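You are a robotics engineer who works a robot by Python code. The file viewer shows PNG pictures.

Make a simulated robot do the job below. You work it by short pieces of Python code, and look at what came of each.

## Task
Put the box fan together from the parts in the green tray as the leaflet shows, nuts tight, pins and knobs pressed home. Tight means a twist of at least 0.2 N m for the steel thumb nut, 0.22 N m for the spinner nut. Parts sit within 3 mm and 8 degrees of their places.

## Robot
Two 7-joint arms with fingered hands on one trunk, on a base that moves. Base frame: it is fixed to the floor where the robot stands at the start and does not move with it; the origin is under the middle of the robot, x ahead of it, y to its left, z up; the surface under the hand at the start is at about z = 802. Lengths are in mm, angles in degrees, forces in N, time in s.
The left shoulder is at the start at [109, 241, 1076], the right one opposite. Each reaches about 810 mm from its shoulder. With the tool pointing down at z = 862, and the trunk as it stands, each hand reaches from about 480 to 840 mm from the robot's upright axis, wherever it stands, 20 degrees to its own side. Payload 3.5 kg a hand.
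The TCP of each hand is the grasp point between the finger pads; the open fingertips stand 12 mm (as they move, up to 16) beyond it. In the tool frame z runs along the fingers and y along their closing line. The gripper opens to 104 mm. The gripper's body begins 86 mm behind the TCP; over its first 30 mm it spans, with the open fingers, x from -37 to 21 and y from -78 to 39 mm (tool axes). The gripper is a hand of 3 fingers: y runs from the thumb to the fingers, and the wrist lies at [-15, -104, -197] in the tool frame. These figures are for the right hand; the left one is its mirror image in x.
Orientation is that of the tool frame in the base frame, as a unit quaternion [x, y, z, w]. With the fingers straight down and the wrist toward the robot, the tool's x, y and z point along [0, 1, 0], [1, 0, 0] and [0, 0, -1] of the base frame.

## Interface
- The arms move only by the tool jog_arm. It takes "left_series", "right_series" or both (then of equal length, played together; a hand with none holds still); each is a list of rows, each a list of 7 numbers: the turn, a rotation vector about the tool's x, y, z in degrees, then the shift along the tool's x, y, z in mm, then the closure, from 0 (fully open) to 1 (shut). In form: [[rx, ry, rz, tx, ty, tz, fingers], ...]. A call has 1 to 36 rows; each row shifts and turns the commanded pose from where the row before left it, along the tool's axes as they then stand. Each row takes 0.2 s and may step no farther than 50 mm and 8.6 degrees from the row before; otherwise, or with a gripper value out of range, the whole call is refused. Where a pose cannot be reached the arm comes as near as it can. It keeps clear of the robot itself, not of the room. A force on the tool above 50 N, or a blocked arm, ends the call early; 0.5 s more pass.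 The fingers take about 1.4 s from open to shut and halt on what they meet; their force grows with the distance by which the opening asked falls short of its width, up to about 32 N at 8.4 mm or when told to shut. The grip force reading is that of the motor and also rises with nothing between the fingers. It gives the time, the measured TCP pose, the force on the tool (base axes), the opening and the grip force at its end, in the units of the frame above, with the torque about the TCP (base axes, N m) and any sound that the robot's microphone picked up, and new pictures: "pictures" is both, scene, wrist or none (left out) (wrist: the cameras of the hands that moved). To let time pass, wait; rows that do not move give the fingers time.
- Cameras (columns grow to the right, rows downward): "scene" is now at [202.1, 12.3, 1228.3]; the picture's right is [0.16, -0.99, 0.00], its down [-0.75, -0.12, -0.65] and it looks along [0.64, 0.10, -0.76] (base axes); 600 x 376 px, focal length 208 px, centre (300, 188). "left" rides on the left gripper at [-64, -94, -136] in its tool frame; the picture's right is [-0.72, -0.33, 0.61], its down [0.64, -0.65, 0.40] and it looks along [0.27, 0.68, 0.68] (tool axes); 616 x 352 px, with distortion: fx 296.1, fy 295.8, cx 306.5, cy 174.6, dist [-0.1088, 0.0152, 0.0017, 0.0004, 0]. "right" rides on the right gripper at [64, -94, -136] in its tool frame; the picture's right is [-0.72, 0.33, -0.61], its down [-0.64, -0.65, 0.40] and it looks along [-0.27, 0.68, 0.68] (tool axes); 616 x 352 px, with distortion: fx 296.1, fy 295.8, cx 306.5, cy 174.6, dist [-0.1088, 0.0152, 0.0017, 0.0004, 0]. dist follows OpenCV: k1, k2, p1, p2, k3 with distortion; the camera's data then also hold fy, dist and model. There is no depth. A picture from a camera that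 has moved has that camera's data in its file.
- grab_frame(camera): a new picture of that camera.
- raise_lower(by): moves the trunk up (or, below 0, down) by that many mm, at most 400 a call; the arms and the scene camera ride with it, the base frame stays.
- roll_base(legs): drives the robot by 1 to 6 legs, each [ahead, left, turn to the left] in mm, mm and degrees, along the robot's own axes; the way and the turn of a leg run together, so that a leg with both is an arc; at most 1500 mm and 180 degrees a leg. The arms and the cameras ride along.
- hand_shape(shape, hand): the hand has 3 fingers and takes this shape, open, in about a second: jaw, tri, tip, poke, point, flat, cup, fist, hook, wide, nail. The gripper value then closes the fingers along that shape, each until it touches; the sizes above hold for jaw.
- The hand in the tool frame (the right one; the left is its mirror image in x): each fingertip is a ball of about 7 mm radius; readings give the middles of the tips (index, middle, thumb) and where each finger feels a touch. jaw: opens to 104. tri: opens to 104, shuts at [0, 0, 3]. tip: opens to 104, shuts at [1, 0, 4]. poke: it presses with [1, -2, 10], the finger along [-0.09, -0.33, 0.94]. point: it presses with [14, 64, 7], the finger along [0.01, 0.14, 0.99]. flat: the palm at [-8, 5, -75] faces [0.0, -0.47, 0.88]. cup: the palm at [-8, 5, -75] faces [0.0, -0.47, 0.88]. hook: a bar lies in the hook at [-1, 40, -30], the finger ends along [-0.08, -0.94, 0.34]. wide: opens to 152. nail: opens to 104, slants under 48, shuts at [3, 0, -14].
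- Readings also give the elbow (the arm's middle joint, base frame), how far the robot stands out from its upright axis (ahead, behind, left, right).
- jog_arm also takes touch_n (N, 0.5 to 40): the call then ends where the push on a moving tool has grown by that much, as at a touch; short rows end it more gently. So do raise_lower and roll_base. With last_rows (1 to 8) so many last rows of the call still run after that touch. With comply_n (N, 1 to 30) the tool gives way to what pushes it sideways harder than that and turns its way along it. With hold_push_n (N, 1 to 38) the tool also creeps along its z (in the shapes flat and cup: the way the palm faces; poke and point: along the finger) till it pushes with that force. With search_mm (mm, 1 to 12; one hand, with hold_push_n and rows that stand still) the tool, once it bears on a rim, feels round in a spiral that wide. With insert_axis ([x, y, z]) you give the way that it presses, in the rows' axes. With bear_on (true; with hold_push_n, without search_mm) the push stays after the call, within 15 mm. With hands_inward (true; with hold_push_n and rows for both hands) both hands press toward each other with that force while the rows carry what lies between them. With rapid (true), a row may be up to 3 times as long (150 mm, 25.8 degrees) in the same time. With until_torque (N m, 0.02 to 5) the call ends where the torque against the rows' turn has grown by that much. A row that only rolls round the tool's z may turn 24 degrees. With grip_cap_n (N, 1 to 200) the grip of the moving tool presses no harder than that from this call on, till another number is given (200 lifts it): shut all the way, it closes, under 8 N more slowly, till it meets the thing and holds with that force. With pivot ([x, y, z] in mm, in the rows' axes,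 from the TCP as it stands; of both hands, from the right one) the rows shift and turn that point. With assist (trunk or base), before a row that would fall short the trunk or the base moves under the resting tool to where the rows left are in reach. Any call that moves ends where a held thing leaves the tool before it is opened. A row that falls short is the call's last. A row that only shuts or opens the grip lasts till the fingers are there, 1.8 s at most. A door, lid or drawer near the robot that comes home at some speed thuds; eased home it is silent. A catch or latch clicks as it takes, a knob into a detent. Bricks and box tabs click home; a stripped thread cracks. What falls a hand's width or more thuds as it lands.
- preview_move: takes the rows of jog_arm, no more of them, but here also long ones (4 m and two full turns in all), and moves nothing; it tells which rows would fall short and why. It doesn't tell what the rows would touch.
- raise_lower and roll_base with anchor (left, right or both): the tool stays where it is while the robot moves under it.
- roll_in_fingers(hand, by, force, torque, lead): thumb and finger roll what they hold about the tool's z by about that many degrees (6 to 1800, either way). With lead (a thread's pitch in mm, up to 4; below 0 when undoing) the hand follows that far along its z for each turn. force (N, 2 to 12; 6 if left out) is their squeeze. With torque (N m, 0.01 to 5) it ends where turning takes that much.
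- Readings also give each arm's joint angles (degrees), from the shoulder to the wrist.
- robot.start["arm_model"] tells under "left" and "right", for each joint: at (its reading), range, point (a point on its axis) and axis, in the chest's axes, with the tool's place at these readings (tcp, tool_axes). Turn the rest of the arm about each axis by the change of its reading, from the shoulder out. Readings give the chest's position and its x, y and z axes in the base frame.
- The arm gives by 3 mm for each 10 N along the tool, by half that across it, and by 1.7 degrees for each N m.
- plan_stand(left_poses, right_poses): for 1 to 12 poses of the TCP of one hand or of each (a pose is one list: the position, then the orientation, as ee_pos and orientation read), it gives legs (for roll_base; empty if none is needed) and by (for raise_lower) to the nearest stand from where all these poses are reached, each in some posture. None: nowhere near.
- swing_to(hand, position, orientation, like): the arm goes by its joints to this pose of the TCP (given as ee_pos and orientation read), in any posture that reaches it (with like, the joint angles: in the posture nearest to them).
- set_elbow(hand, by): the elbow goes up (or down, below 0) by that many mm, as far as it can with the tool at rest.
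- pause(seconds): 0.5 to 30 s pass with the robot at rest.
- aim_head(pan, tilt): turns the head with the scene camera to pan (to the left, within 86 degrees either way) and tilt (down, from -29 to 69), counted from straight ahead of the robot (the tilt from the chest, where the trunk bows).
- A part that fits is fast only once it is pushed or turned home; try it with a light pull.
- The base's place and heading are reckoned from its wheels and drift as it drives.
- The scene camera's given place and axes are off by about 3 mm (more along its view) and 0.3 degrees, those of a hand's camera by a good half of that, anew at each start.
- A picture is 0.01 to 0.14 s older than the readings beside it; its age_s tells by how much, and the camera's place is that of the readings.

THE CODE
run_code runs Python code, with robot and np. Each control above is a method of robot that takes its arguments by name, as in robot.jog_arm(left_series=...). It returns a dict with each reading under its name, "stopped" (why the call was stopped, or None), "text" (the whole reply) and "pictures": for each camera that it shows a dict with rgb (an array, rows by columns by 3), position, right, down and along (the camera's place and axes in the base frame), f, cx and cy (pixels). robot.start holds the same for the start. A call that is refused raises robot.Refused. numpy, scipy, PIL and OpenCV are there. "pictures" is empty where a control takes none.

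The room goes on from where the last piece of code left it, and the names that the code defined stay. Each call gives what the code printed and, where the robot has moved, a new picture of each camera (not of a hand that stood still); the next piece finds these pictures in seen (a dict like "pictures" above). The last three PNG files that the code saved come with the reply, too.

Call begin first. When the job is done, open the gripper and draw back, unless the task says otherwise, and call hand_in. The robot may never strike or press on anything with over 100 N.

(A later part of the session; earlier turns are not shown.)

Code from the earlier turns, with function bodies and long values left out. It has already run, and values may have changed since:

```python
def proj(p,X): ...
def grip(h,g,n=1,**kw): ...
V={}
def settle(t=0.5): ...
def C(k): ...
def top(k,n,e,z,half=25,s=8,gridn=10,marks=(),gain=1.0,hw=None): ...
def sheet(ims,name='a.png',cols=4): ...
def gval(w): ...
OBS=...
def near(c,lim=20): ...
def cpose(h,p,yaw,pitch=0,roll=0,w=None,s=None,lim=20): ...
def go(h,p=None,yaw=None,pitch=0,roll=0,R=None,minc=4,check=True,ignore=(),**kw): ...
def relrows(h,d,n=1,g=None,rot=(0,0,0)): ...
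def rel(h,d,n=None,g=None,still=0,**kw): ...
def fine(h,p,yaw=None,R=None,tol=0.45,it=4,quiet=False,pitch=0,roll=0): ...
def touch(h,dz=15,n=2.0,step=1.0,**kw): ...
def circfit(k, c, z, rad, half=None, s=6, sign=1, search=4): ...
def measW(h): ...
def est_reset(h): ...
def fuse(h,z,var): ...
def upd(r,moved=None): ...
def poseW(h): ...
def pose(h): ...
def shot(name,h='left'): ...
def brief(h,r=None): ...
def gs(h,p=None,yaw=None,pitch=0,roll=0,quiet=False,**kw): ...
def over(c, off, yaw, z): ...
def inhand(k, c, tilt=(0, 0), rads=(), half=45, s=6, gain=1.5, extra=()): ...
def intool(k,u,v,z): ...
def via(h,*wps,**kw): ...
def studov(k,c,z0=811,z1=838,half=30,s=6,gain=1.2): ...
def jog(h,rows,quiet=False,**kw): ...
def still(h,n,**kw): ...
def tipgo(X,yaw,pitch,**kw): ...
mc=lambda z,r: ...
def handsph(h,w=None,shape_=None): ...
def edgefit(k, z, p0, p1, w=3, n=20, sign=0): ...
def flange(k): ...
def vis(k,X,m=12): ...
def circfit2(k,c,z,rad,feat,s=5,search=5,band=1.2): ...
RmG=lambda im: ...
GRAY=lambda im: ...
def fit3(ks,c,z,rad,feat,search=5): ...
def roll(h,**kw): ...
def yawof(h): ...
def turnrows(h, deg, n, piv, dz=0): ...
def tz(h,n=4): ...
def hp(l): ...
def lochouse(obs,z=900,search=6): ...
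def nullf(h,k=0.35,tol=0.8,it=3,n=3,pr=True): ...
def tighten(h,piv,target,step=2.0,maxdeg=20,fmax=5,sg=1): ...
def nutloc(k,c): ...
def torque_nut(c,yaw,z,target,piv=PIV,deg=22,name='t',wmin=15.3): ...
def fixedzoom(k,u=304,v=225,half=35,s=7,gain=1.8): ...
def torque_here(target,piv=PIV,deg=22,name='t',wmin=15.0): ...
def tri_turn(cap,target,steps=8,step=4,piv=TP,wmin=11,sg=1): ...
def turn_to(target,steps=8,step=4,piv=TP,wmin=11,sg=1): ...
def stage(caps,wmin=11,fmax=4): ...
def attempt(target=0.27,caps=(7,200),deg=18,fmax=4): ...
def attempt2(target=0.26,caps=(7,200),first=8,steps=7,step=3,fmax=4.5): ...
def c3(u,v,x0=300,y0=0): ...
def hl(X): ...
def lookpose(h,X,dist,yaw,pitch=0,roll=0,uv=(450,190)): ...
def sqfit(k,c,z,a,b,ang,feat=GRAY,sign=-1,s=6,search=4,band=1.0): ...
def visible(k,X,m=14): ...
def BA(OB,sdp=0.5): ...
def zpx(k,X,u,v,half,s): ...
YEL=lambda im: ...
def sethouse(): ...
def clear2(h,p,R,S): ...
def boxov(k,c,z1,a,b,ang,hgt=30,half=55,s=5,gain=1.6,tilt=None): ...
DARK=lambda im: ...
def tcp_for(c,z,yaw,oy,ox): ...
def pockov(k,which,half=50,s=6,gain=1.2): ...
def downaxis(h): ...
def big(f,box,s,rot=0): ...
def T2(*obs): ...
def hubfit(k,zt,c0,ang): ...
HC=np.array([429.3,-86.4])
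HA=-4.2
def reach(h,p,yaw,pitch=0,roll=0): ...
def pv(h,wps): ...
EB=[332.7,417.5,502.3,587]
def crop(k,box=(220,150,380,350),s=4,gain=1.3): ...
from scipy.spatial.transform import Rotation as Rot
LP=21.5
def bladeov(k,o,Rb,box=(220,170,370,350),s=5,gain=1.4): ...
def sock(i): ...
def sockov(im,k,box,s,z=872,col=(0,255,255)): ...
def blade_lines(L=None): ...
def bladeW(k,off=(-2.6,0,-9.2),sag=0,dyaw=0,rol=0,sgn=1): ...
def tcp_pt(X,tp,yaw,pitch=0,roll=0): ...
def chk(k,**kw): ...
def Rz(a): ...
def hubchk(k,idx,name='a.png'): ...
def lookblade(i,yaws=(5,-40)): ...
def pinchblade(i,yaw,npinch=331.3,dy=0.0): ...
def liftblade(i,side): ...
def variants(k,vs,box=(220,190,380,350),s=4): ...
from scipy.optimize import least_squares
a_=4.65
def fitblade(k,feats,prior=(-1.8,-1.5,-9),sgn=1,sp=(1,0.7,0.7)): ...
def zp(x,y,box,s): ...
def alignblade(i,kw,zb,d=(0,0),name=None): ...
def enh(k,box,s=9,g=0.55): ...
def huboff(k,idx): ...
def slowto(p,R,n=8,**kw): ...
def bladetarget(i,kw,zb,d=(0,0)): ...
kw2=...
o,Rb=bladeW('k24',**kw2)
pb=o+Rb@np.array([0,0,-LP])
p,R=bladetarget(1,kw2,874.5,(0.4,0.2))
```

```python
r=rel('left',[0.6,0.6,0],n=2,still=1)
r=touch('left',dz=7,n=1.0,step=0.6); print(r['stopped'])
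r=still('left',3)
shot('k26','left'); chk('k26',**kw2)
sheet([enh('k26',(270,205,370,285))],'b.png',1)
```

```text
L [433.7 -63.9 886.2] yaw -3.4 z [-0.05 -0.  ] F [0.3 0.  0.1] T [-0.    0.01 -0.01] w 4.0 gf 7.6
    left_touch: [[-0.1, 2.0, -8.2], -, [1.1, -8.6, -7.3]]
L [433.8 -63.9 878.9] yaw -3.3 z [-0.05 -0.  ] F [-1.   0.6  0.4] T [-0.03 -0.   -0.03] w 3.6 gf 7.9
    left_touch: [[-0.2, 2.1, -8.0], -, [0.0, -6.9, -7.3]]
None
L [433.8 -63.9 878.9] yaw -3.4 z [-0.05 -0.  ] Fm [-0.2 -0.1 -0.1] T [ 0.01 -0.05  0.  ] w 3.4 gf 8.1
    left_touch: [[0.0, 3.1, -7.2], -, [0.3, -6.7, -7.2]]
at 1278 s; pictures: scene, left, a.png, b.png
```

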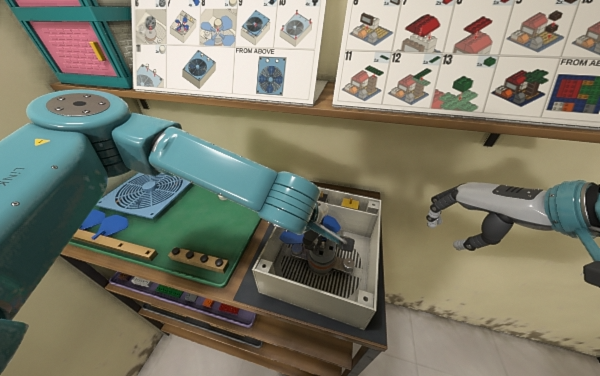

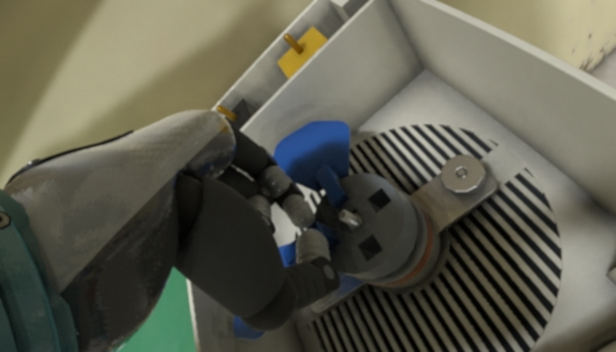

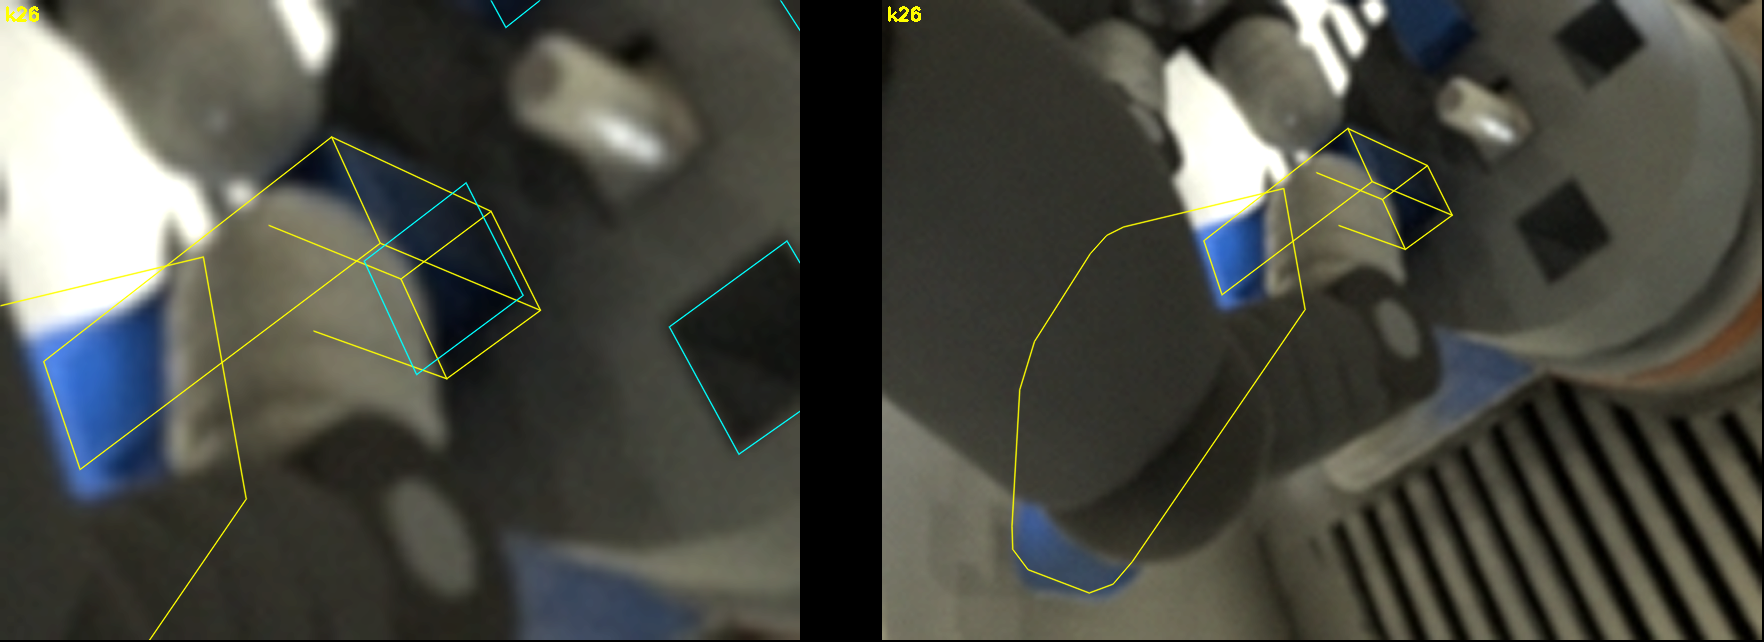

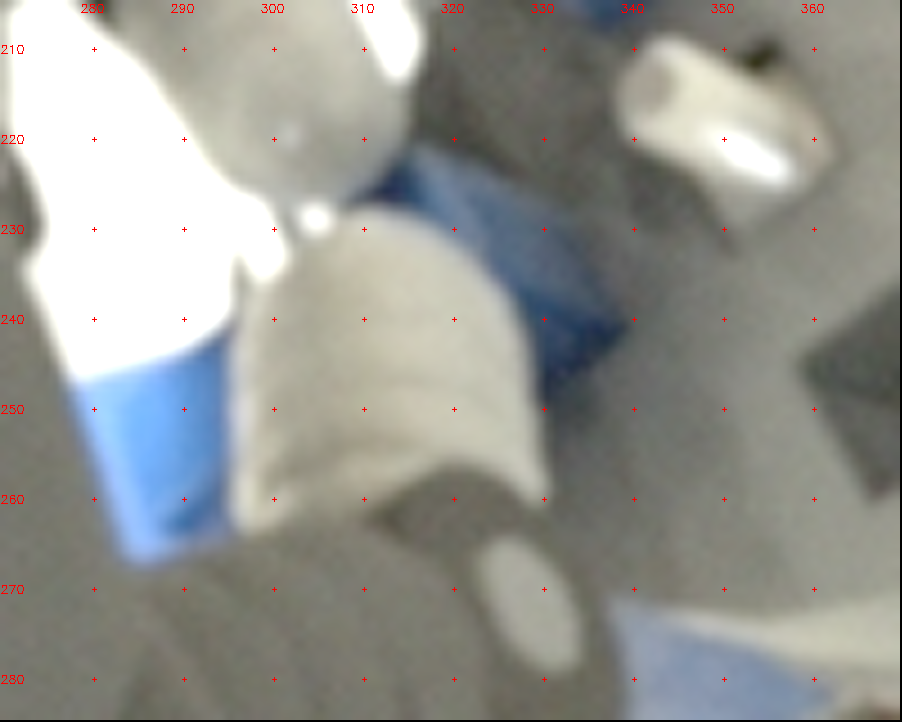

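```python
r=rel('left',[-0.4,0,0],n=1)
r=touch('left',dz=15,n=2.0,step=0.8); print(r['stopped'])
r=still('left',3)
shot('k27','left'); chk('k27',**kw2)
```

```text
L [433.1 -64.  878.8] yaw -3.4 z [-0.05 -0.  ] F [-0.4  0.   0.5] T [-0.03 -0.01 -0.01] w 3.4 gf 7.8
    left_touch: [[-0.5, 3.0, -7.9], -, [0.6, -6.4, -7.3]]
L [433.  -64.2 868.4] yaw -3.3 z [-0.05 -0.  ] F [ 0.2 -0.6  0.6] T [0.01 0.   0.  ] w 2.9 gf 8.1 STOP stopped in row 17 (left hand): the force on the tool changed by as much as 
    left_touch: [[1.1, 3.0, -6.9], -, [0.5, -7.0, -6.9]]
stopped in row 17 (left hand): the force on the tool changed by as much as was asked; the commanded pose now lies on the row's line, as far along as the tool got
L [433.  -64.2 868.4] yaw -3.4 z [-0.05 -0.  ] Fm [ 0.2 -1.4  0.2] T [-0.03 -0.06  0.02] w 3.2 gf 7.2
    left_touch: [[-0.2, 2.9, -6.9], -, [1.2, -7.5, -6.8]]
at 1283 s; pictures: scene, left, a.png
```

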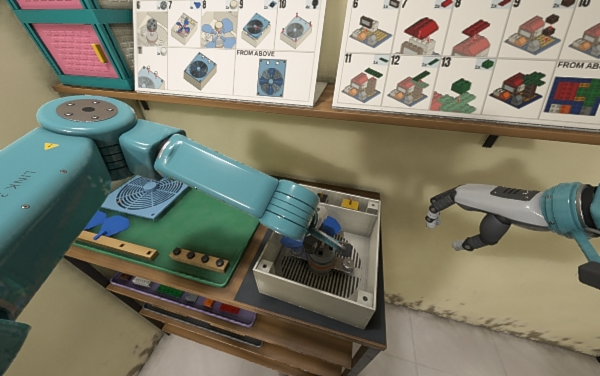

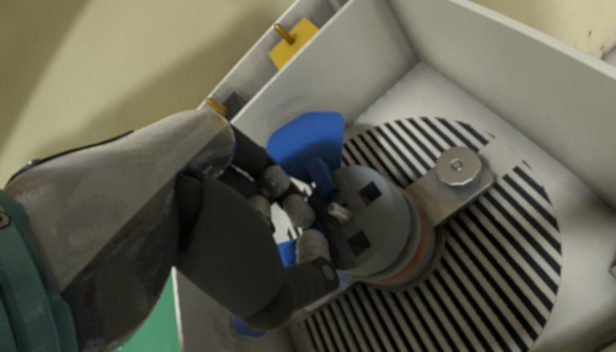

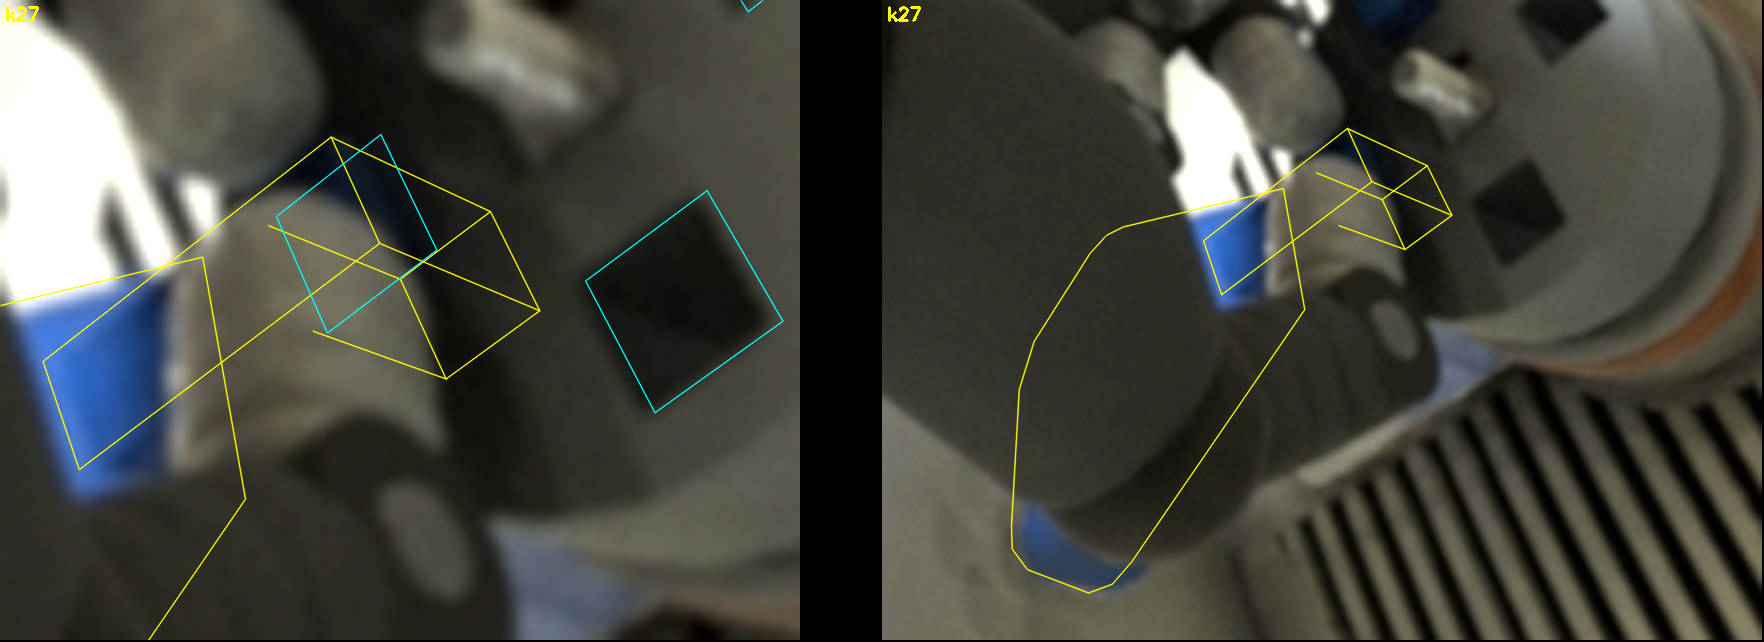

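```python
r=rel('left',[0,-0.7,0],n=1,still=2)
r=still('left',5,hold_push_n=3)
def letgo_blade():
    r=jog('left',[[0,0,0,0,0,0,gval(w)] for w in (10,14,17,17)])
    r=rel('left',[0,0,12],n=3,touch_n=3)
    if r['stopped']: raise RuntimeError('snag')
    r=rel('left',[0,0,45],n=3)
letgo_blade()
p=lookpose('left',np.r_[HC+[5,15],872],215,-50); 
gs('left',p,-50); shot('k28','left'); hubchk('k28',[0,1]); print(huboff('k28',[2,3]))
```

```text
L [432.1 -64.8 868.3] yaw -3.3 z [-0.05 -0.  ] Fm [ 0.8 -0.7  0.3] T [ 0.05 -0.01  0.  ] w 3.0 gf 8.0
    left_touch: [[0.6, 3.0, -6.8], -, [1.5, -6.9, -6.6]]
L [432.1 -64.9 867.9] yaw -3.4 z [-0.05 -0.  ] Fm [0.4 0.  2.8] T [-0.01 -0.01 -0.02] w 3.0 gf 8.4
    left_touch: [[1.4, 2.4, -6.8], -, [0.7, -7.1, -7.4]]
L [432.2 -64.9 867.6] yaw -3.4 z [-0.05 -0.  ] Fm [0.1 0.1 0.6] T [-0.02 -0.    0.02] w 17.5 gf 0.1
L [432.2 -64.8 879.1] yaw -3.4 z [-0.05 -0.  ] F [-0.6 -1.3 -1. ] T [ 0.01  0.01 -0.03] w 18.0 gf 0.1
L [431.8 -65.4 923.2] yaw -3.3 z [-0.05 -0.  ] F [0.1 1.  0.3] T [ 0.02 -0.01 -0.01] w 18.0 gf 0.1
L [489.1 -23.1 930.8] yaw -49.8 z [ 0. -0.] Fm [-0.1 -0.  -0. ] T [-0.02  0.03  0.  ] w 18.0 gf 0.1
2 [-0.03 -1.87] 47.2
3 [ 0.13 -2.2 ] 40.9
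[ 0.05 -2.03]
at 1291 s; pictures: scene, left, a.png
```

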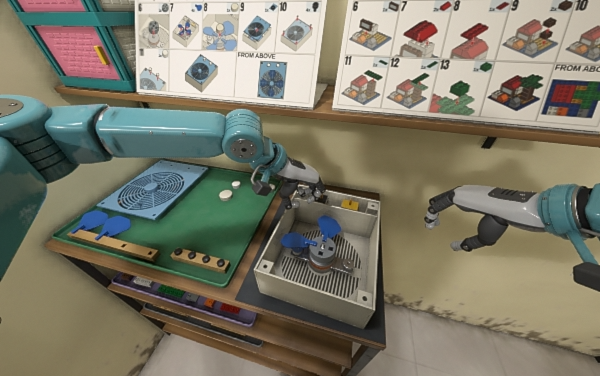

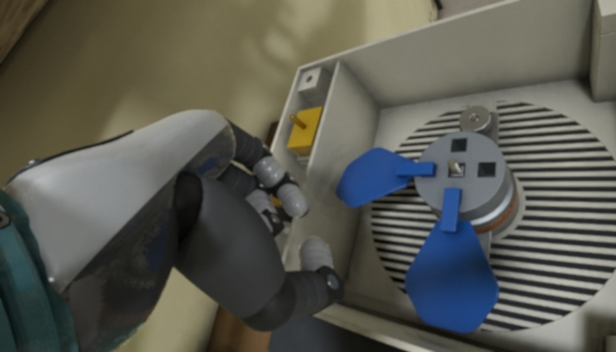

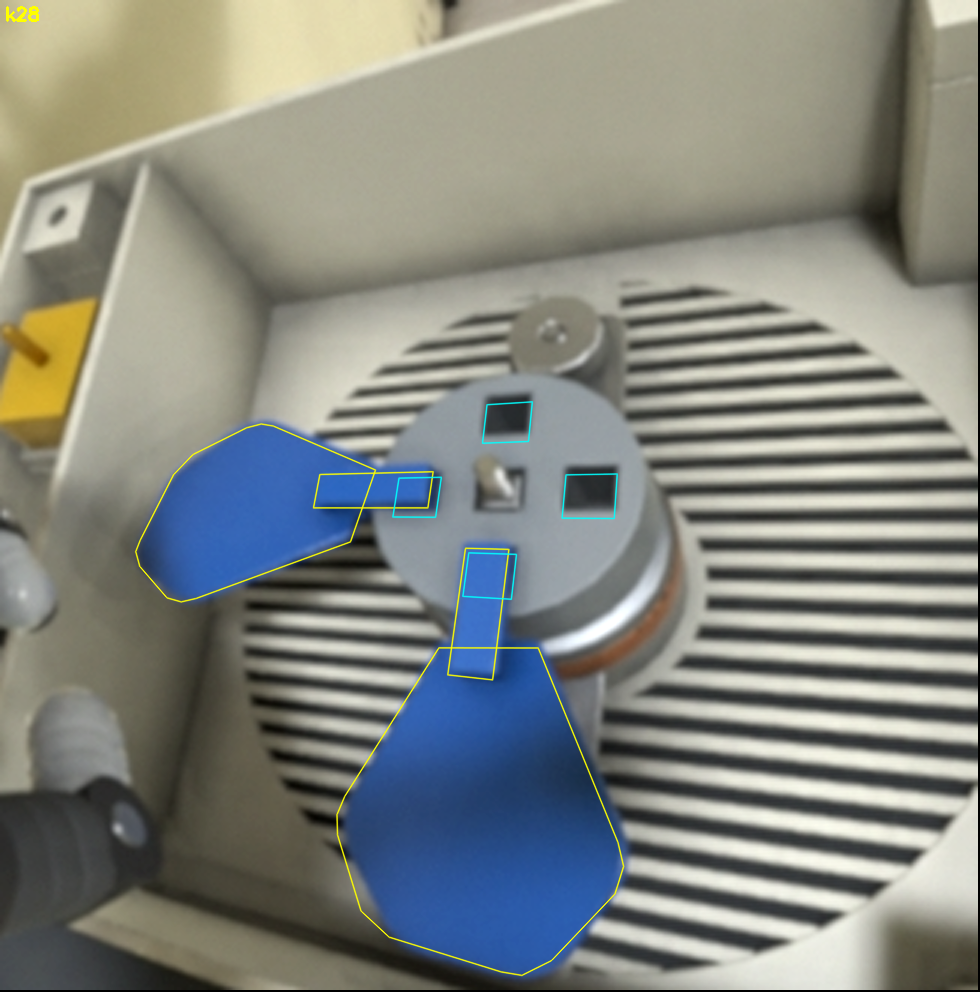

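```python
OBS['bl1']=('h',(-32,14,850),(33,99,878))
via('left',([470,80,945],-20,0,0),([380,450,930],20,0,0))
EB[2]=504; EB[3]=589
lookblade(2,(20,60))
```

```text
L [379.5 449.2 928.7] yaw 20.3 z [-0. -0.] Fm [ 0.1 -0.1  0.1] T [-0.01 -0.02 -0.01] w 18.0 gf 0.1
at 1301 s; pictures: scene, left, a.png
```

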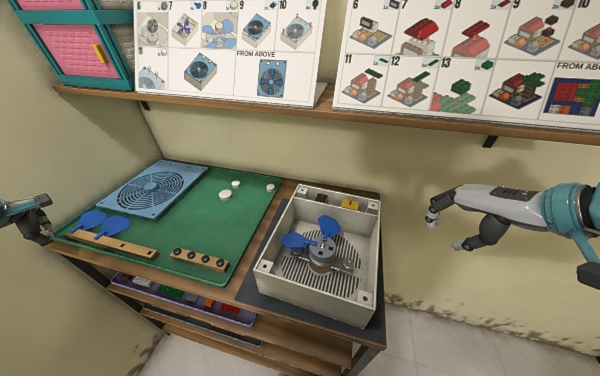

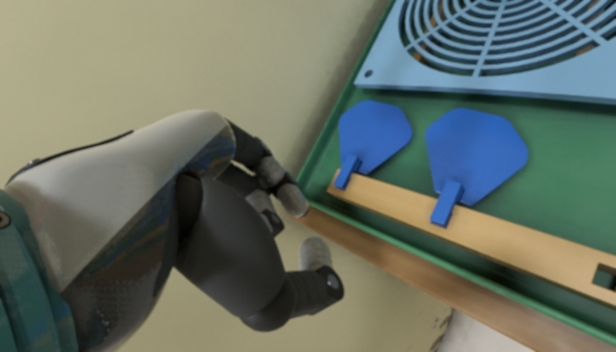

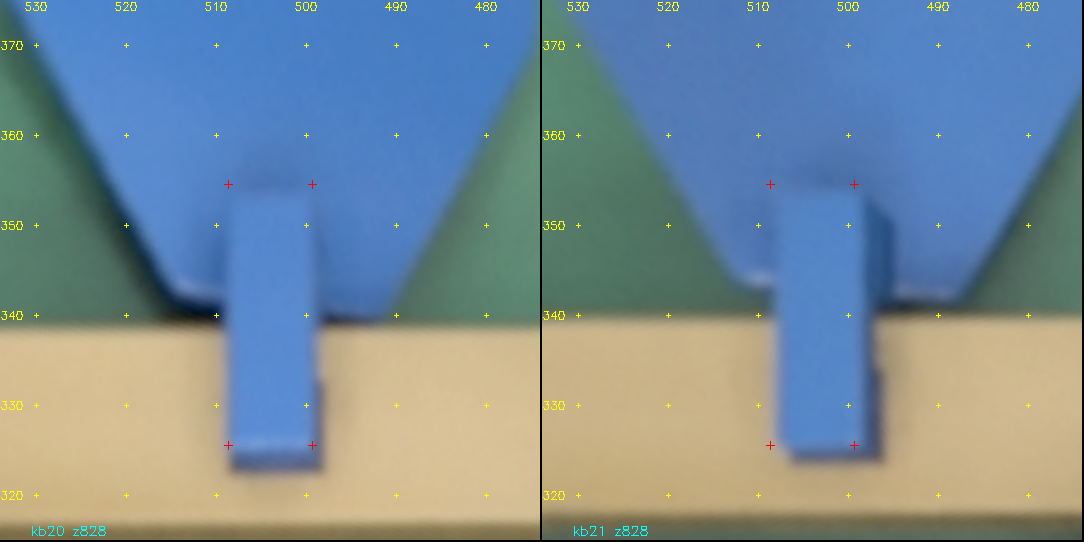

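```python
EB[2]=503.7
sheet([top('kb21',345,589,828.2,half=30,s=9,gain=1.4)],'b.png',1)
gs('left',[335,503,880],85,quiet=True)
r=pinchblade(2,90,npinch=335,dy=-0.9)
```

```text
L [335.7 502.8 879.6] yaw 85.2 z [-0. -0.] Fm [ 0.2 -0.7  0.2] T [-0.01  0.01  0.02] w 18.0 gf 0.0
L [332.9 505.3 826. ] yaw 90.2 z [0. 0.] Fm [-0.1  0.1 -0.2] T [-0.01 -0.01  0.  ] w 18.0 gf 0.0
L [332.3 505.6 816. ] yaw 90.2 z [0. 0.] F [1.  0.5 1.6] T [0.02 0.01 0.  ] w 17.9 gf 0.1 STOP stopped in row 15 (left hand): the force on the tool changed by as much as 
    left_touch: [[-6.0, 11.8, -6.1], -, -]
L [332.3 505.6 815.8] yaw 90.2 z [0. 0.] Fm [ 0.6 -0.   1.6] T [ 0.03 -0.04  0.02] w 18.3 gf 0.1
    left_touch: [[-5.5, 12.2, -6.8], -, -]
L [332.3 505.6 815.8] yaw 90.2 z [0. 0.] Fm [0.  0.7 1.8] T [ 0.02  0.02 -0.04] w 6.1 gf 4.8
    left_touch: [[-2.2, 4.5, -8.6], -, [-2.5, -7.1, -10.9]]
L [332.3 505.6 815.8] yaw 90.2 z [0. 0.] Fm [-0.2 -0.   1.5] T [ 0.01 -0.03  0.04] w 5.8 gf 4.6
    left_touch: [[-2.1, 3.6, -9.5], -, [-1.5, -7.9, -10.7]]
at 1313 s; pictures: scene, left, b.png, a.png
```

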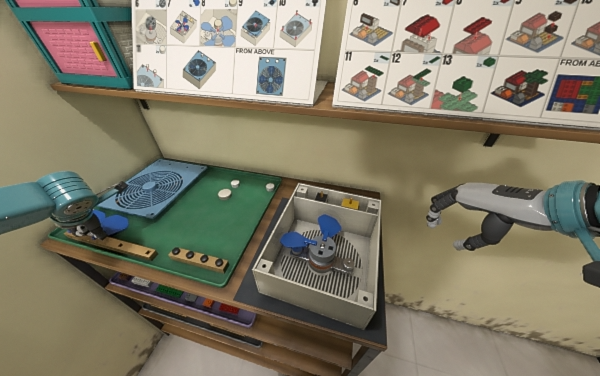

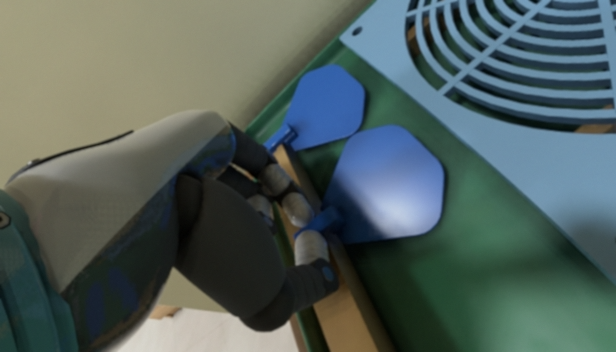

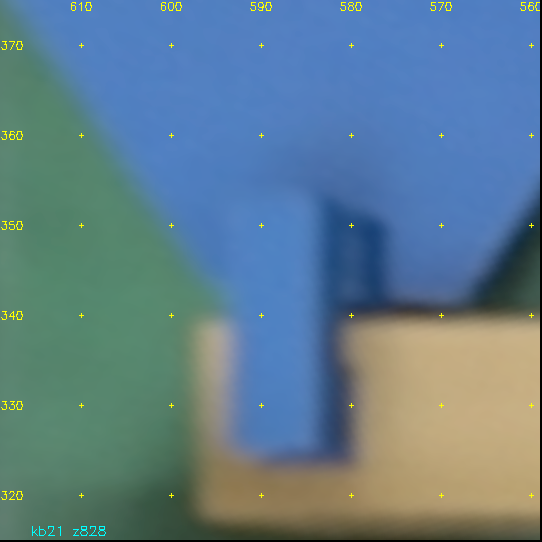

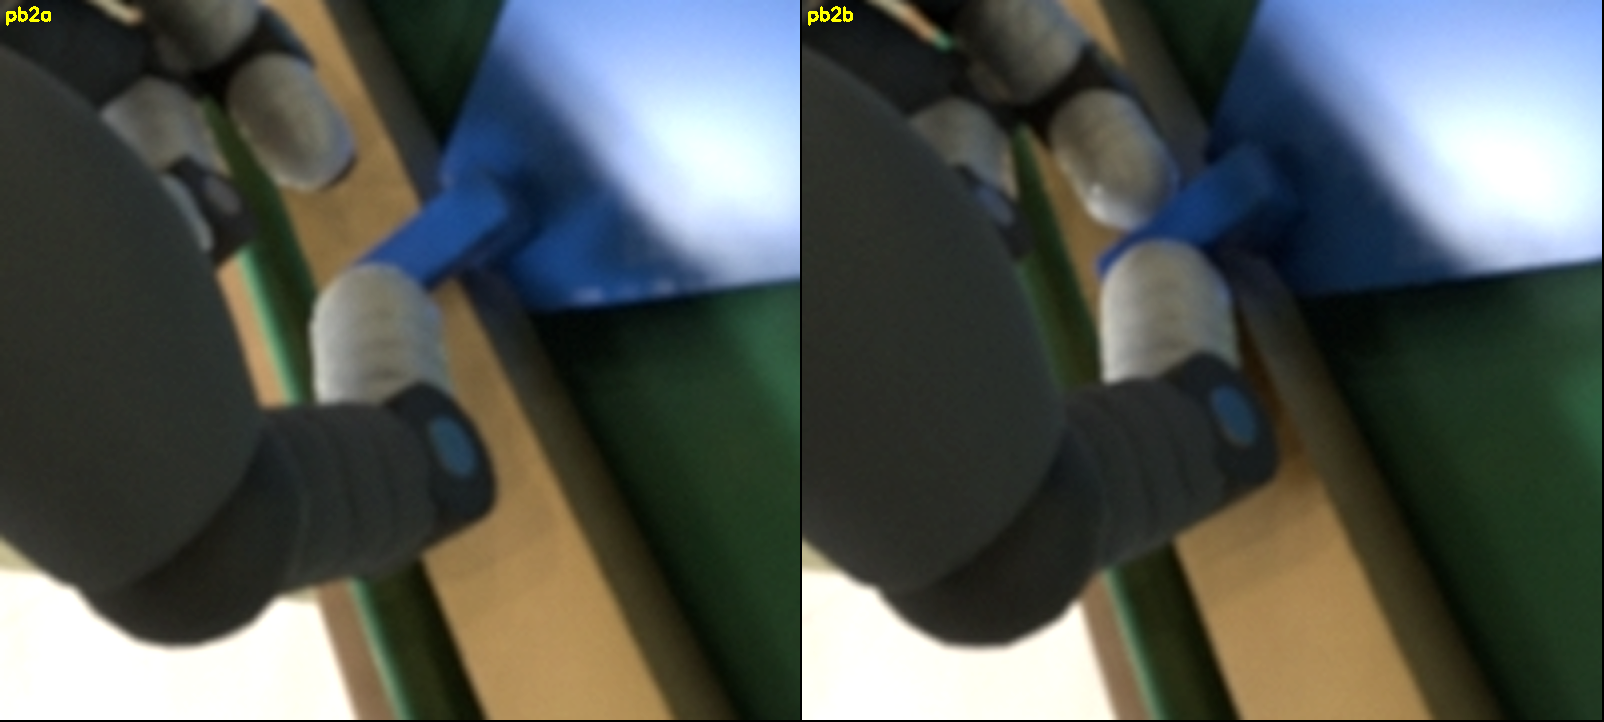

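```python
def liftblade(i,side,cap=6.5):
    r=rel('left',[0,side,0.3],n=1,still=1)
    r=rel('left',[0,0,3],n=3,still=2)
    r=grip('left',1,grip_cap_n=cap); r=still('left',2); shot('pb%dc'%i,'left')
    if r['left_grip_width']<2.5: raise RuntimeError('lost')
    r=rel('left',[0,0,8],n=6,still=2); shot('pb%dd'%i,'left')
    r=rel('left',[0,0,14],n=10,still=3); shot('pb%de'%i,'left')
    sheet([crop(k,(270,100,470,290),3) for k in ('pb%dc'%i,'pb%dd'%i,'pb%de'%i)],'a.png',3)
liftblade(2,0)
```

```text
L [331.7 506.  816.2] yaw 90.2 z [0. 0.] F [0.2 0.5 0.7] T [-0.01 -0.   -0.02] w 5.8 gf 5.1
    left_touch: [[-1.3, 2.6, -9.5], -, [-2.5, -6.4, -10.6]]
L [332.2 505.7 818.6] yaw 90.2 z [0. 0.] Fm [ 0.2  0.2 -0.2] T [-0.    0.01  0.  ] w 5.7 gf 5.4
    left_touch: [[-0.7, 2.8, -8.3], -, [0.8, -7.1, -8.3]]
L [332.3 505.6 818.4] yaw 90.3 z [0. 0.] Fm [-0.1  0.2  0.2] T [ 0.04 -0.04  0.03] w 4.5 gf 5.8
    left_touch: [[-0.8, 2.9, -7.6], -, [-0.1, -7.3, -7.3]]
L [332.3 505.6 818.4] yaw 90.2 z [0. 0.] Fm [-0.7  0.2  0.7] T [-0.03 -0.02 -0.02] w 4.4 gf 6.8
    left_touch: [[-0.5, 3.3, -7.8], -, [-0.1, -6.9, -7.5]]
L [332.4 505.8 826.3] yaw 90.2 z [0. 0.] Fm [ 0.3  0.  -0.2] T [ 0.01  0.01 -0.04] w 3.9 gf 6.7
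    left_touch: [[-1.0, 2.7, -8.1], -, [-0.2, -6.7, -8.1]]
L [332.4 505.6 840.3] yaw 90.2 z [0. 0.] Fm [ 0.  -0.1 -0.3] T [0.01 0.04 0.01] w 3.9 gf 6.3
    left_touch: [[-0.1, 2.0, -7.4], -, [1.4, -7.2, -7.3]]
at 1320 s; pictures: scene, left, a.png
```

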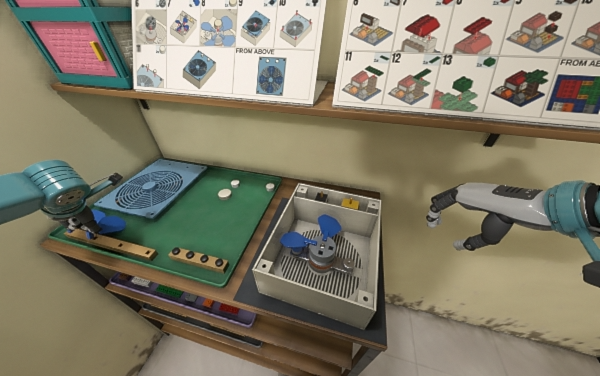

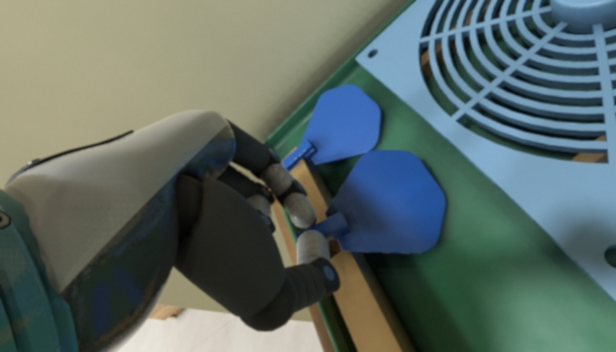

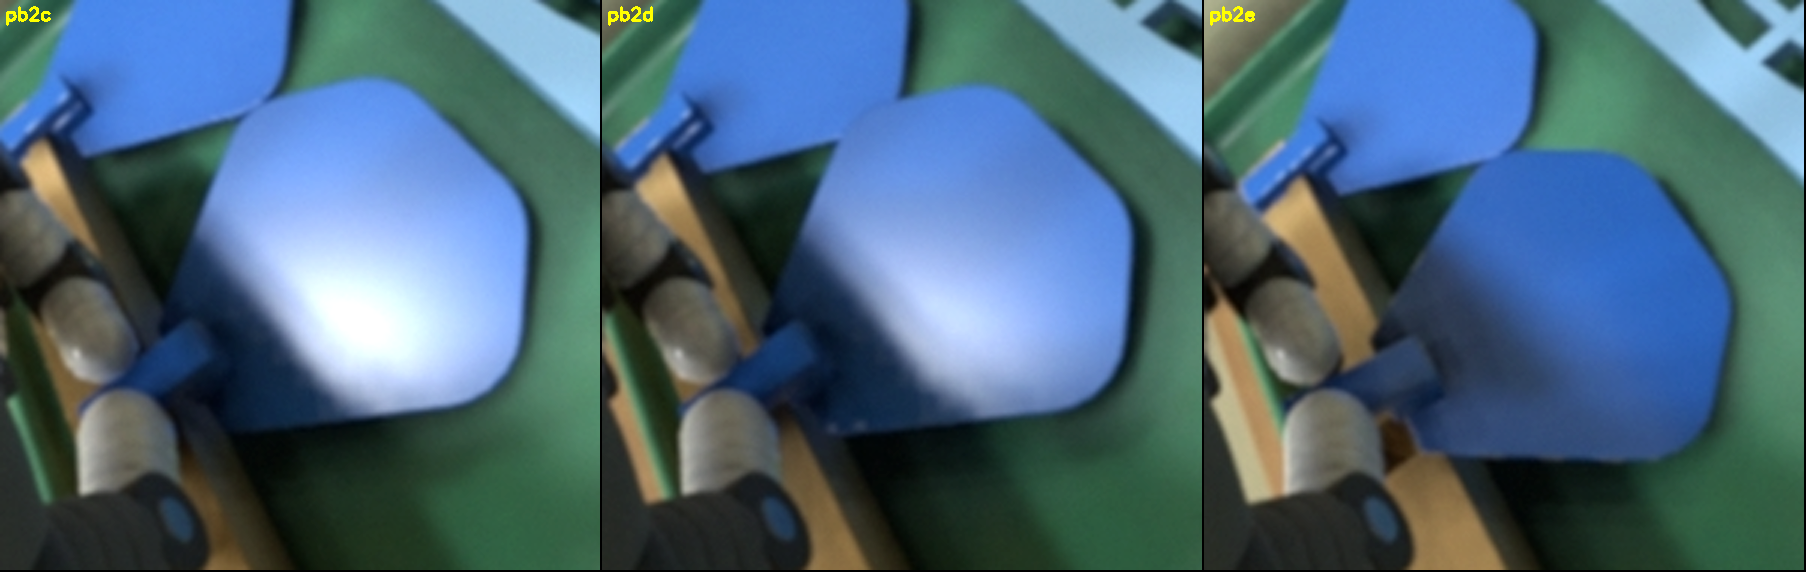

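```python
def ovB(k,kw,box=(270,100,470,290),s=4,gain=1.5):
    return bladeov(k,*bladeW(k,**kw),box=box,s=s,gain=gain)
# outline fit of the paddle by blue mask edges
def paddlefit(k,kw0,prior_off,sp=(0.7,0.7,0.7),band=9,it=3):
    im=V[k]['rgb'].astype(float); 
    kw=dict(kw0); sgn=kw['sgn']
    pl=blade_lines()[-1]
    segs=[(0,1),(3,4),(6,7),(8,9),(11,12)]
    segs=[(0,1),(3,4),(6,7),(8,9),(10,11)]
    from scipy.ndimage import map_coordinates,gaussian_filter
    f=gaussian_filter((im[...,2]-im[...,1])/(im.sum(2)+30),0.7)
    for _ in range(it):
        o,Rb=bladeW(k,**kw); obs=[]
        cen=np.ravel(proj(C(k),o+Rb@np.array([52,0,-8.8])))[:2]
        for a,b in segs:
            for t in np.linspace(0.2,0.8,5):
                P_=pl[a]*(1-t)+pl[b]*t
                u=np.ravel(proj(C(k),o+Rb@P_))[:2]; d=np.ravel(proj(C(k),o+Rb@pl[b]))[:2]-np.ravel(proj(C(k),o+Rb@pl[a]))[:2]
                n=np.array([d[1],-d[0]])/np.linalg.norm(d); n*=np.sign(n@(u-cen))
                s=np.arange(-band,band+.01,0.25); q=u+s[:,None]*n
                v=map_coordinates(f,[q[:,1],q[:,0]],order=1); g=-np.gradient(v)
                j=np.argmax(g); obs.append((P_,q[j],n,g[j]))
        gm=np.median([o_[3] for o_ in obs]); obs=[o_ for o_ in obs if o_[3]>0.35*gm]
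        def res(x):
            o,Rb=bladeW(k,off=x[:3],sag=x[3],dyaw=x[4],rol=x[5],sgn=sgn)
            r=[(np.ravel(proj(C(k),o+Rb@P_))[:2]-q)@n/1.0 for P_,q,n,_ in obs]
            return np.r_[r,(x[:3]-prior_off)/np.array(sp),x[4]/10,x[5]/15]
        s_=least_squares(res,np.r_[kw['off'],kw['sag'],kw['dyaw'],kw['rol']],loss='soft_l1'); x=s_.x
        kw=dict(off=tuple(np.round(x[:3],2)),sag=round(x[3],1),dyaw=round(x[4],1),rol=round(x[5],1),sgn=sgn); band=max(3,band*0.6)
    print(k,np.round(x,2),'rms',np.round(np.sqrt(np.mean(s_.fun[:len(obs)]**2)),2),len(obs))
    return kw
kc=paddlefit('pb2c',dict(off=(2.3,-2,-10),sag=0,dyaw=0,rol=0,sgn=-1),(2.3,-2,-10))
kd=paddlefit('pb2d',kc,(2.3,-2,-9.3))
ke=paddlefit('pb2e',dict(off=(2.3,-2,-9),sag=16,dyaw=0,rol=0,sgn=-1),(2.3,-2.3,-9.3),band=12,it=4)
sheet([ovB('pb2c',kc,s=3),ovB('pb2d',kd,s=3),ovB('pb2e',ke,s=3)],'a.png',3)
o,Rb=bladeW('pb2e',**ke); print(o,o+Rb@[0,0,-LP],[np.round(o+Rb@x,1) for x in blade_lines()[-1][6:11]])
```

```text
pb2c [ 1.88 -3.14 -9.78 -8.17 -6.53 27.57] rms 1.6 25
pb2d [ 1.96 -3.31 -9.12 -9.88 -7.51 29.8 ] rms 1.51 25
pb2e [  3.9   -2.4  -12.74  12.83  -3.04  -3.63] rms 1.26 25
[328.45 502.97 853.05] [323.69 501.64 832.13] [array([405.5, 510.6, 830.2]), array([402.5, 485.2, 824.4]), array([398.2, 477.3, 823.3]), array([382.4, 468.1, 824.2]), array([377.9, 467.2, 824.9])]
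at 1320 s; pictures: a.png
```

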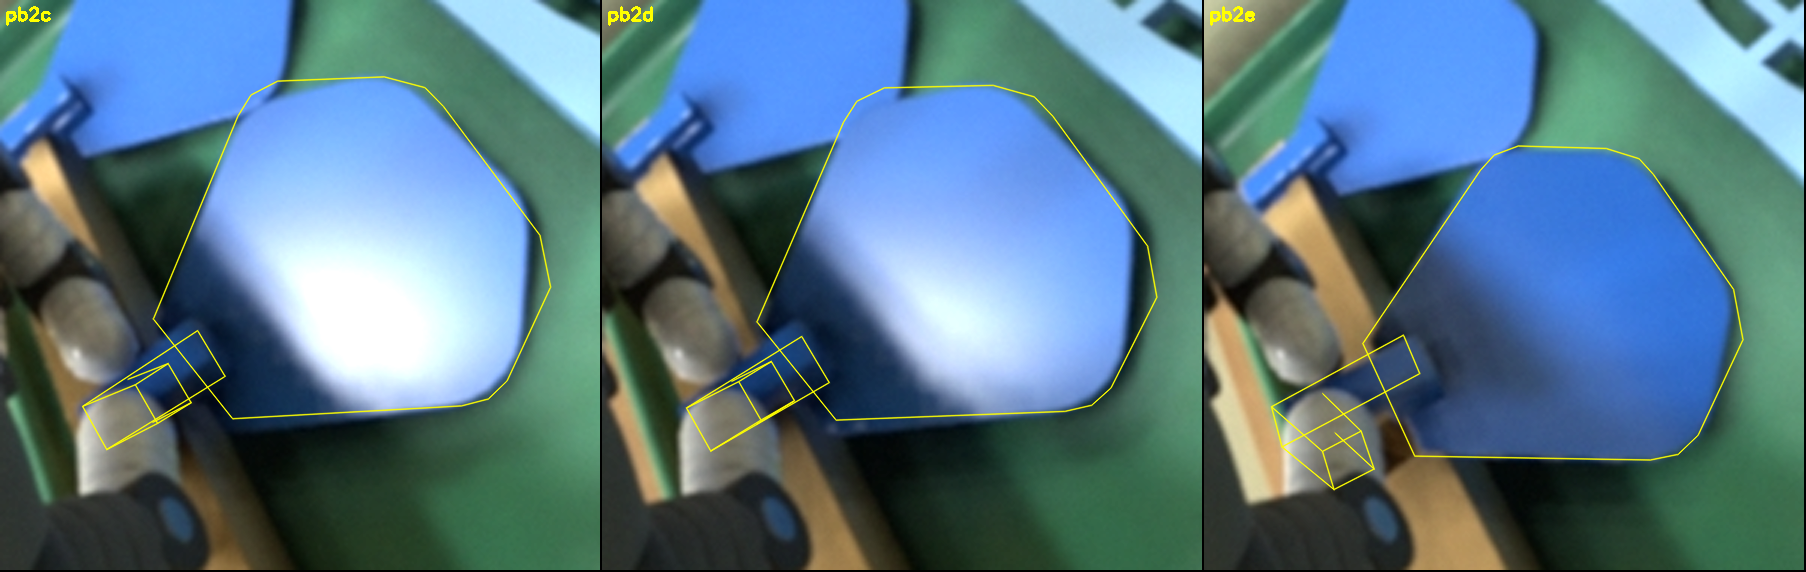

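```python
from scipy.ndimage import map_coordinates,gaussian_filter
def projN(k,Xs): 
    out=proj(C(k),np.array(Xs,float)); return np.array(out).reshape(-1,np.array(out).shape[-1])[:,:2]
try:
    print(projN('pb2a',[[330,500,828],[340,500,828]]))
except Exception as e: print('err',e)
def bluef(k):
    im=V[k]['rgb'].astype(float); return gaussian_filter((im[...,2]-im[...,1])/(im.sum(2)+30),0.7)
ANG=np.radians(np.arange(-135,136,7.5))
def radial(k,o,Rb,z0,sl,F=None,rr=np.arange(18,45,0.2)):
    f=bluef(k) if F is None else F; out=[]
    for a in ANG:
        x=52+rr*np.cos(a); y=rr*np.sin(a); Xs=o+(Rb@np.c_[x,y,z0+sl*y].T).T
        q=projN(k,Xs); v=map_coordinates(f,[q[:,1],q[:,0]],order=1); g=-np.gradient(gaussian_filter(v,2)); out.append(rr[np.argmax(g)])
    return np.array(out)
views=[('k1',332.7),('k2',332.7),('k3',332.7),('kb20',503.7),('kb21',503.7),('pb2a',503.7),('kb11',418.7)]
FF={k:bluef(k) for k,_ in views}
best=[]
for z0 in (-7,-8,-9,-10,-11):
    for sl in (0.26,0.31,0.36,0.41):
        Rs=np.array([radial(k,np.array([330,e,828.2]),np.eye(3),z0,sl,FF[k]) for k,e in views])
        med=np.median(Rs,0); best.append((np.mean(np.minimum(np.abs(Rs-med),3)),z0,sl,med,Rs))
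best.sort(key=lambda t:t[0]); print([(round(b[0],2),b[1],b[2]) for b in best[:6]]); print(np.round(best[0][3],1)); print(np.round(np.median(np.abs(best[0][4]-best[0][3]),1),2))
```

```text
[[315.87 245.5 ]
 [328.75 235.43]]
[(np.float64(0.44), -10, 0.36), (np.float64(0.46), -10, 0.31), (np.float64(0.46), -11, 0.31), (np.float64(0.48), -11, 0.36), (np.float64(0.5), -9, 0.36), (np.float64(0.53), -9, 0.31)]
[29.  28.  27.4 27.4 28.  29.  30.2 31.4 31.6 31.4 31.  30.2 29.8 30.  30.8 31.4 31.  30.6 30.  30.  30.4 31.8 33.  33.4 32.8 32.2 31.8 32.  32.6 32.8 32.4
 31.4 30.2 29.8 29.6 30.  30.8]
[0.4 0.8 0.4 0.2 0.2 0.2 0.2]
at 1320 s; pictures: none, as the robot has not moved
```

```python
Z0,SL=-10.2,0.34
Rs=np.array([radial(k,np.array([330,e,828.2]),np.eye(3),Z0,SL,FF[k]) for k,e in views]); RAD=np.median(Rs,0)
OUT=np.c_[52+RAD*np.cos(ANG),RAD*np.sin(ANG)]
OUT=np.r_[[[15.3,-11.8]],OUT,[[15.3,11.8]]]; OUT=np.c_[OUT,Z0+SL*OUT[:,1]]
def blade_lines(L=None):
    L=L or LP; a=4.65
    top=[(-a,-a,0),(24.3,-a,0),(24.3,a,0),(-a,a,0),(-a,-a,0)]
    bot=[(-a,-a,-L),(a,-a,-L),(a,a,-L),(-a,a,-L),(-a,-a,-L)]
    ls=[top,bot]+[[(x,y,0),(x,y,-L)] for x,y in((-a,-a),(-a,a))]+[[(a,y,-4),(a,y,-L)] for y in (-a,a)]
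    ls.append(np.r_[OUT,OUT[:1]])
    return [np.array(l,float) for l in ls]
def paddlefit(k,kw0,prior_off,sp=(0.7,0.7,0.5),band=9,it=4):
    kw=dict(kw0); sgn=kw['sgn']; f=bluef(k)
    Pm=np.r_[[OUT[0]*0.6+OUT[1]*0.4],OUT[1:-1],[OUT[-1]*0.6+OUT[-2]*0.4]]
    for _ in range(it):
        o,Rb=bladeW(k,**kw); U=projN(k,o+Pm@Rb.T); D=np.gradient(U,axis=0); N=np.c_[D[:,1],-D[:,0]]; N/=np.linalg.norm(N,axis=1)[:,None]
        N*=np.sign(((U-U.mean(0))*N).sum(1))[:,None]
        s=np.arange(-band,band+.01,0.25); Q=[];G=[]
        for u,n in zip(U,N):
            q=u+s[:,None]*n; v=map_coordinates(f,[q[:,1],q[:,0]],order=1); g=-np.gradient(v); j=np.argmax(g); Q.append(q[j]); G.append(g[j])
        Q=np.array(Q);G=np.array(G); m=G>0.35*np.median(G)
        def res(x):
            o,Rb=bladeW(k,off=x[:3],sag=x[3],dyaw=x[4],rol=x[5],sgn=sgn)
            r=((projN(k,o+Pm[m]@Rb.T)-Q[m])*N[m]).sum(1)/1.5
            return np.r_[r,(x[:3]-prior_off)/np.array(sp),x[4]/10,x[5]/15]
        s_=least_squares(res,np.r_[kw['off'],kw['sag'],kw['dyaw'],kw['rol']],loss='soft_l1'); x=s_.x
        kw=dict(off=tuple(np.round(x[:3],2)),sag=round(x[3],1),dyaw=round(x[4],1),rol=round(x[5],1),sgn=sgn); band=max(3,band*0.6)
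    print(k,np.round(x,2),'rms px',np.round(1.5*np.sqrt(np.mean(s_.fun[:m.sum()]**2)),2),m.sum())
    return kw
kc=paddlefit('pb2c',dict(off=(2.3,-2,-10),sag=0,dyaw=0,rol=0,sgn=-1),(2.3,-2,-10))
kd=paddlefit('pb2d',kc,(2.3,-2,-9.3))
ke=paddlefit('pb2e',dict(off=(2.3,-2,-9),sag=14,dyaw=0,rol=0,sgn=-1),(2.3,-2.3,-9.3),band=12,it=5)
sheet([ovB('pb2c',kc,s=3),ovB('pb2d',kd,s=3),ovB('pb2e',ke,s=3)],'a.png',3)
o,Rb=bladeW('pb2e',**ke); print(o,o+Rb@[0,0,-LP],(o+OUT@Rb.T)[:,2].min())
```

```text
pb2c [  2.55  -2.32 -10.06  -0.1   -1.25   5.04] rms px 0.54 36
pb2d [ 2.39 -2.48 -9.35  1.46 -1.43  6.13] rms px 0.66 34
pb2e [ 3.12 -2.44 -9.45 17.27 -2.86  4.55] rms px 0.42 36
[329.23 502.94 849.76] [322.83 504.56 829.3 ] 809.4607129829226
at 1320 s; pictures: a.png
```

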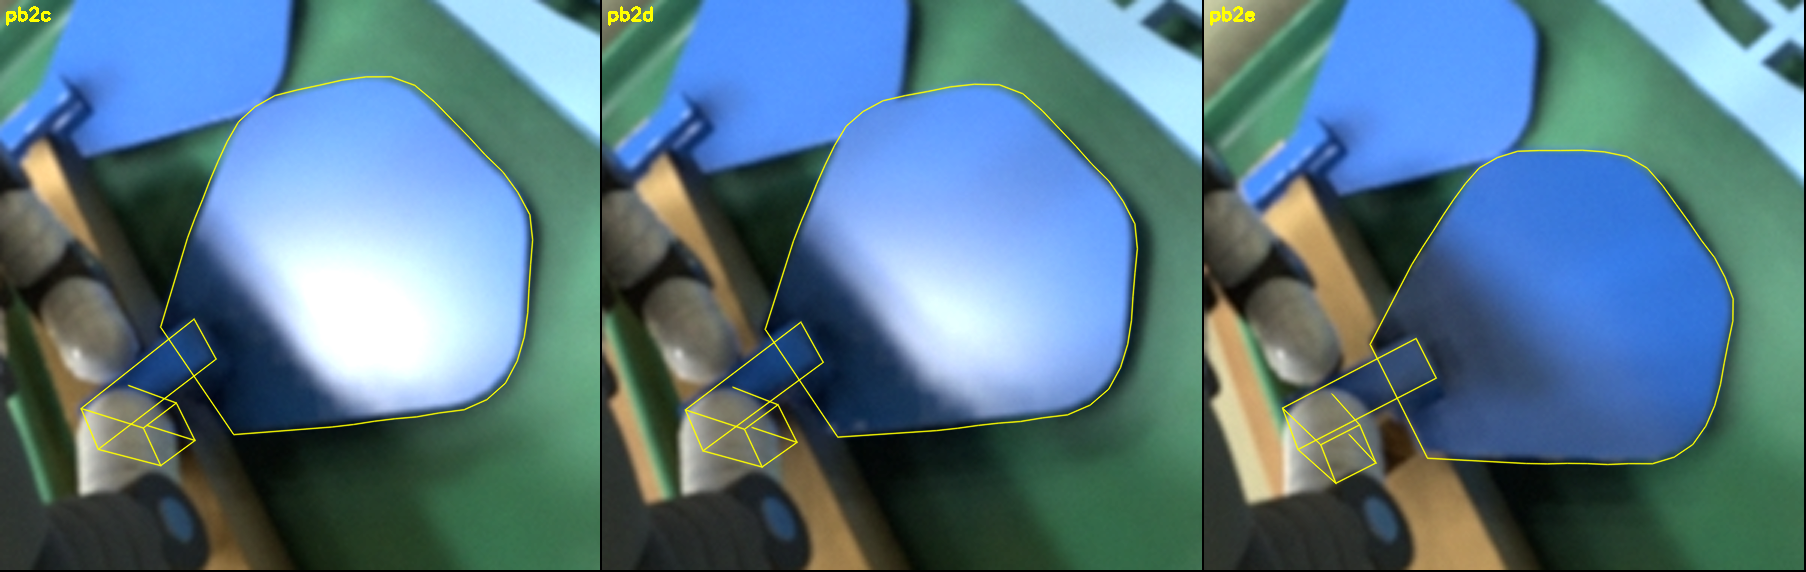

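```python
def bladetargetW(X,ang,kw,keep=0):
    sgn=kw.get('sgn',1)
    Rbt=np.diag([sgn,-sgn,-1.])@Rot.from_euler('zyx',[kw.get('dyaw',0),kw.get('sag',0),kw.get('rol',0)],degrees=True).as_matrix()
    R=Rz(ang)@Rot.from_euler('y',keep,degrees=True).as_matrix()@Rbt.T
    tp=np.array(kw['off'])+Rbt@np.array([0,0,-LP])
    return np.array(X,float)-R@tp,R
kb=dict(ke); kb['rol']=ke['rol']-4; kb['dyaw']=ke['dyaw']+1.2
p,R=bladetargetW([329.8,503.5,828],0,kb,keep=6); print(p,R[:,2])
r=slowto(p,R,10); settle(); shot('k30','left')
kf=paddlefit('k30',ke,(2.8,-2.3,-9.3),band=12,it=5)
o,Rb=bladeW('k30',**kf); print(o,o+Rb@[0,0,-LP],(o+OUT@Rb.T)[:,2].min(),Rb[:,2])
sheet([ovB('k30',kf,s=4)],'a.png',1)
```

```text
[336.89 506.01 840.71] [ 0.2  -0.   -0.98]
L [337.1 506.1 840.7] yaw 91.5 z [0.2 0. ] Fm [ 0.  -0.2 -0.2] T [ 0.01 -0.01  0.  ] w 3.9 gf 6.2
    left_touch: [[0.5, 1.3, -7.6], -, [1.2, -7.3, -6.6]]
k30 [ 2.36 -2.34 -9.11 32.06 -3.21  4.7 ] rms px 0.71 37
[332.84 503.94 849.15] [325.15 505.16 829.11] 805.5305472618702 [ 0.36 -0.06  0.93]
at 1323 s; pictures: scene, left, a.png
```

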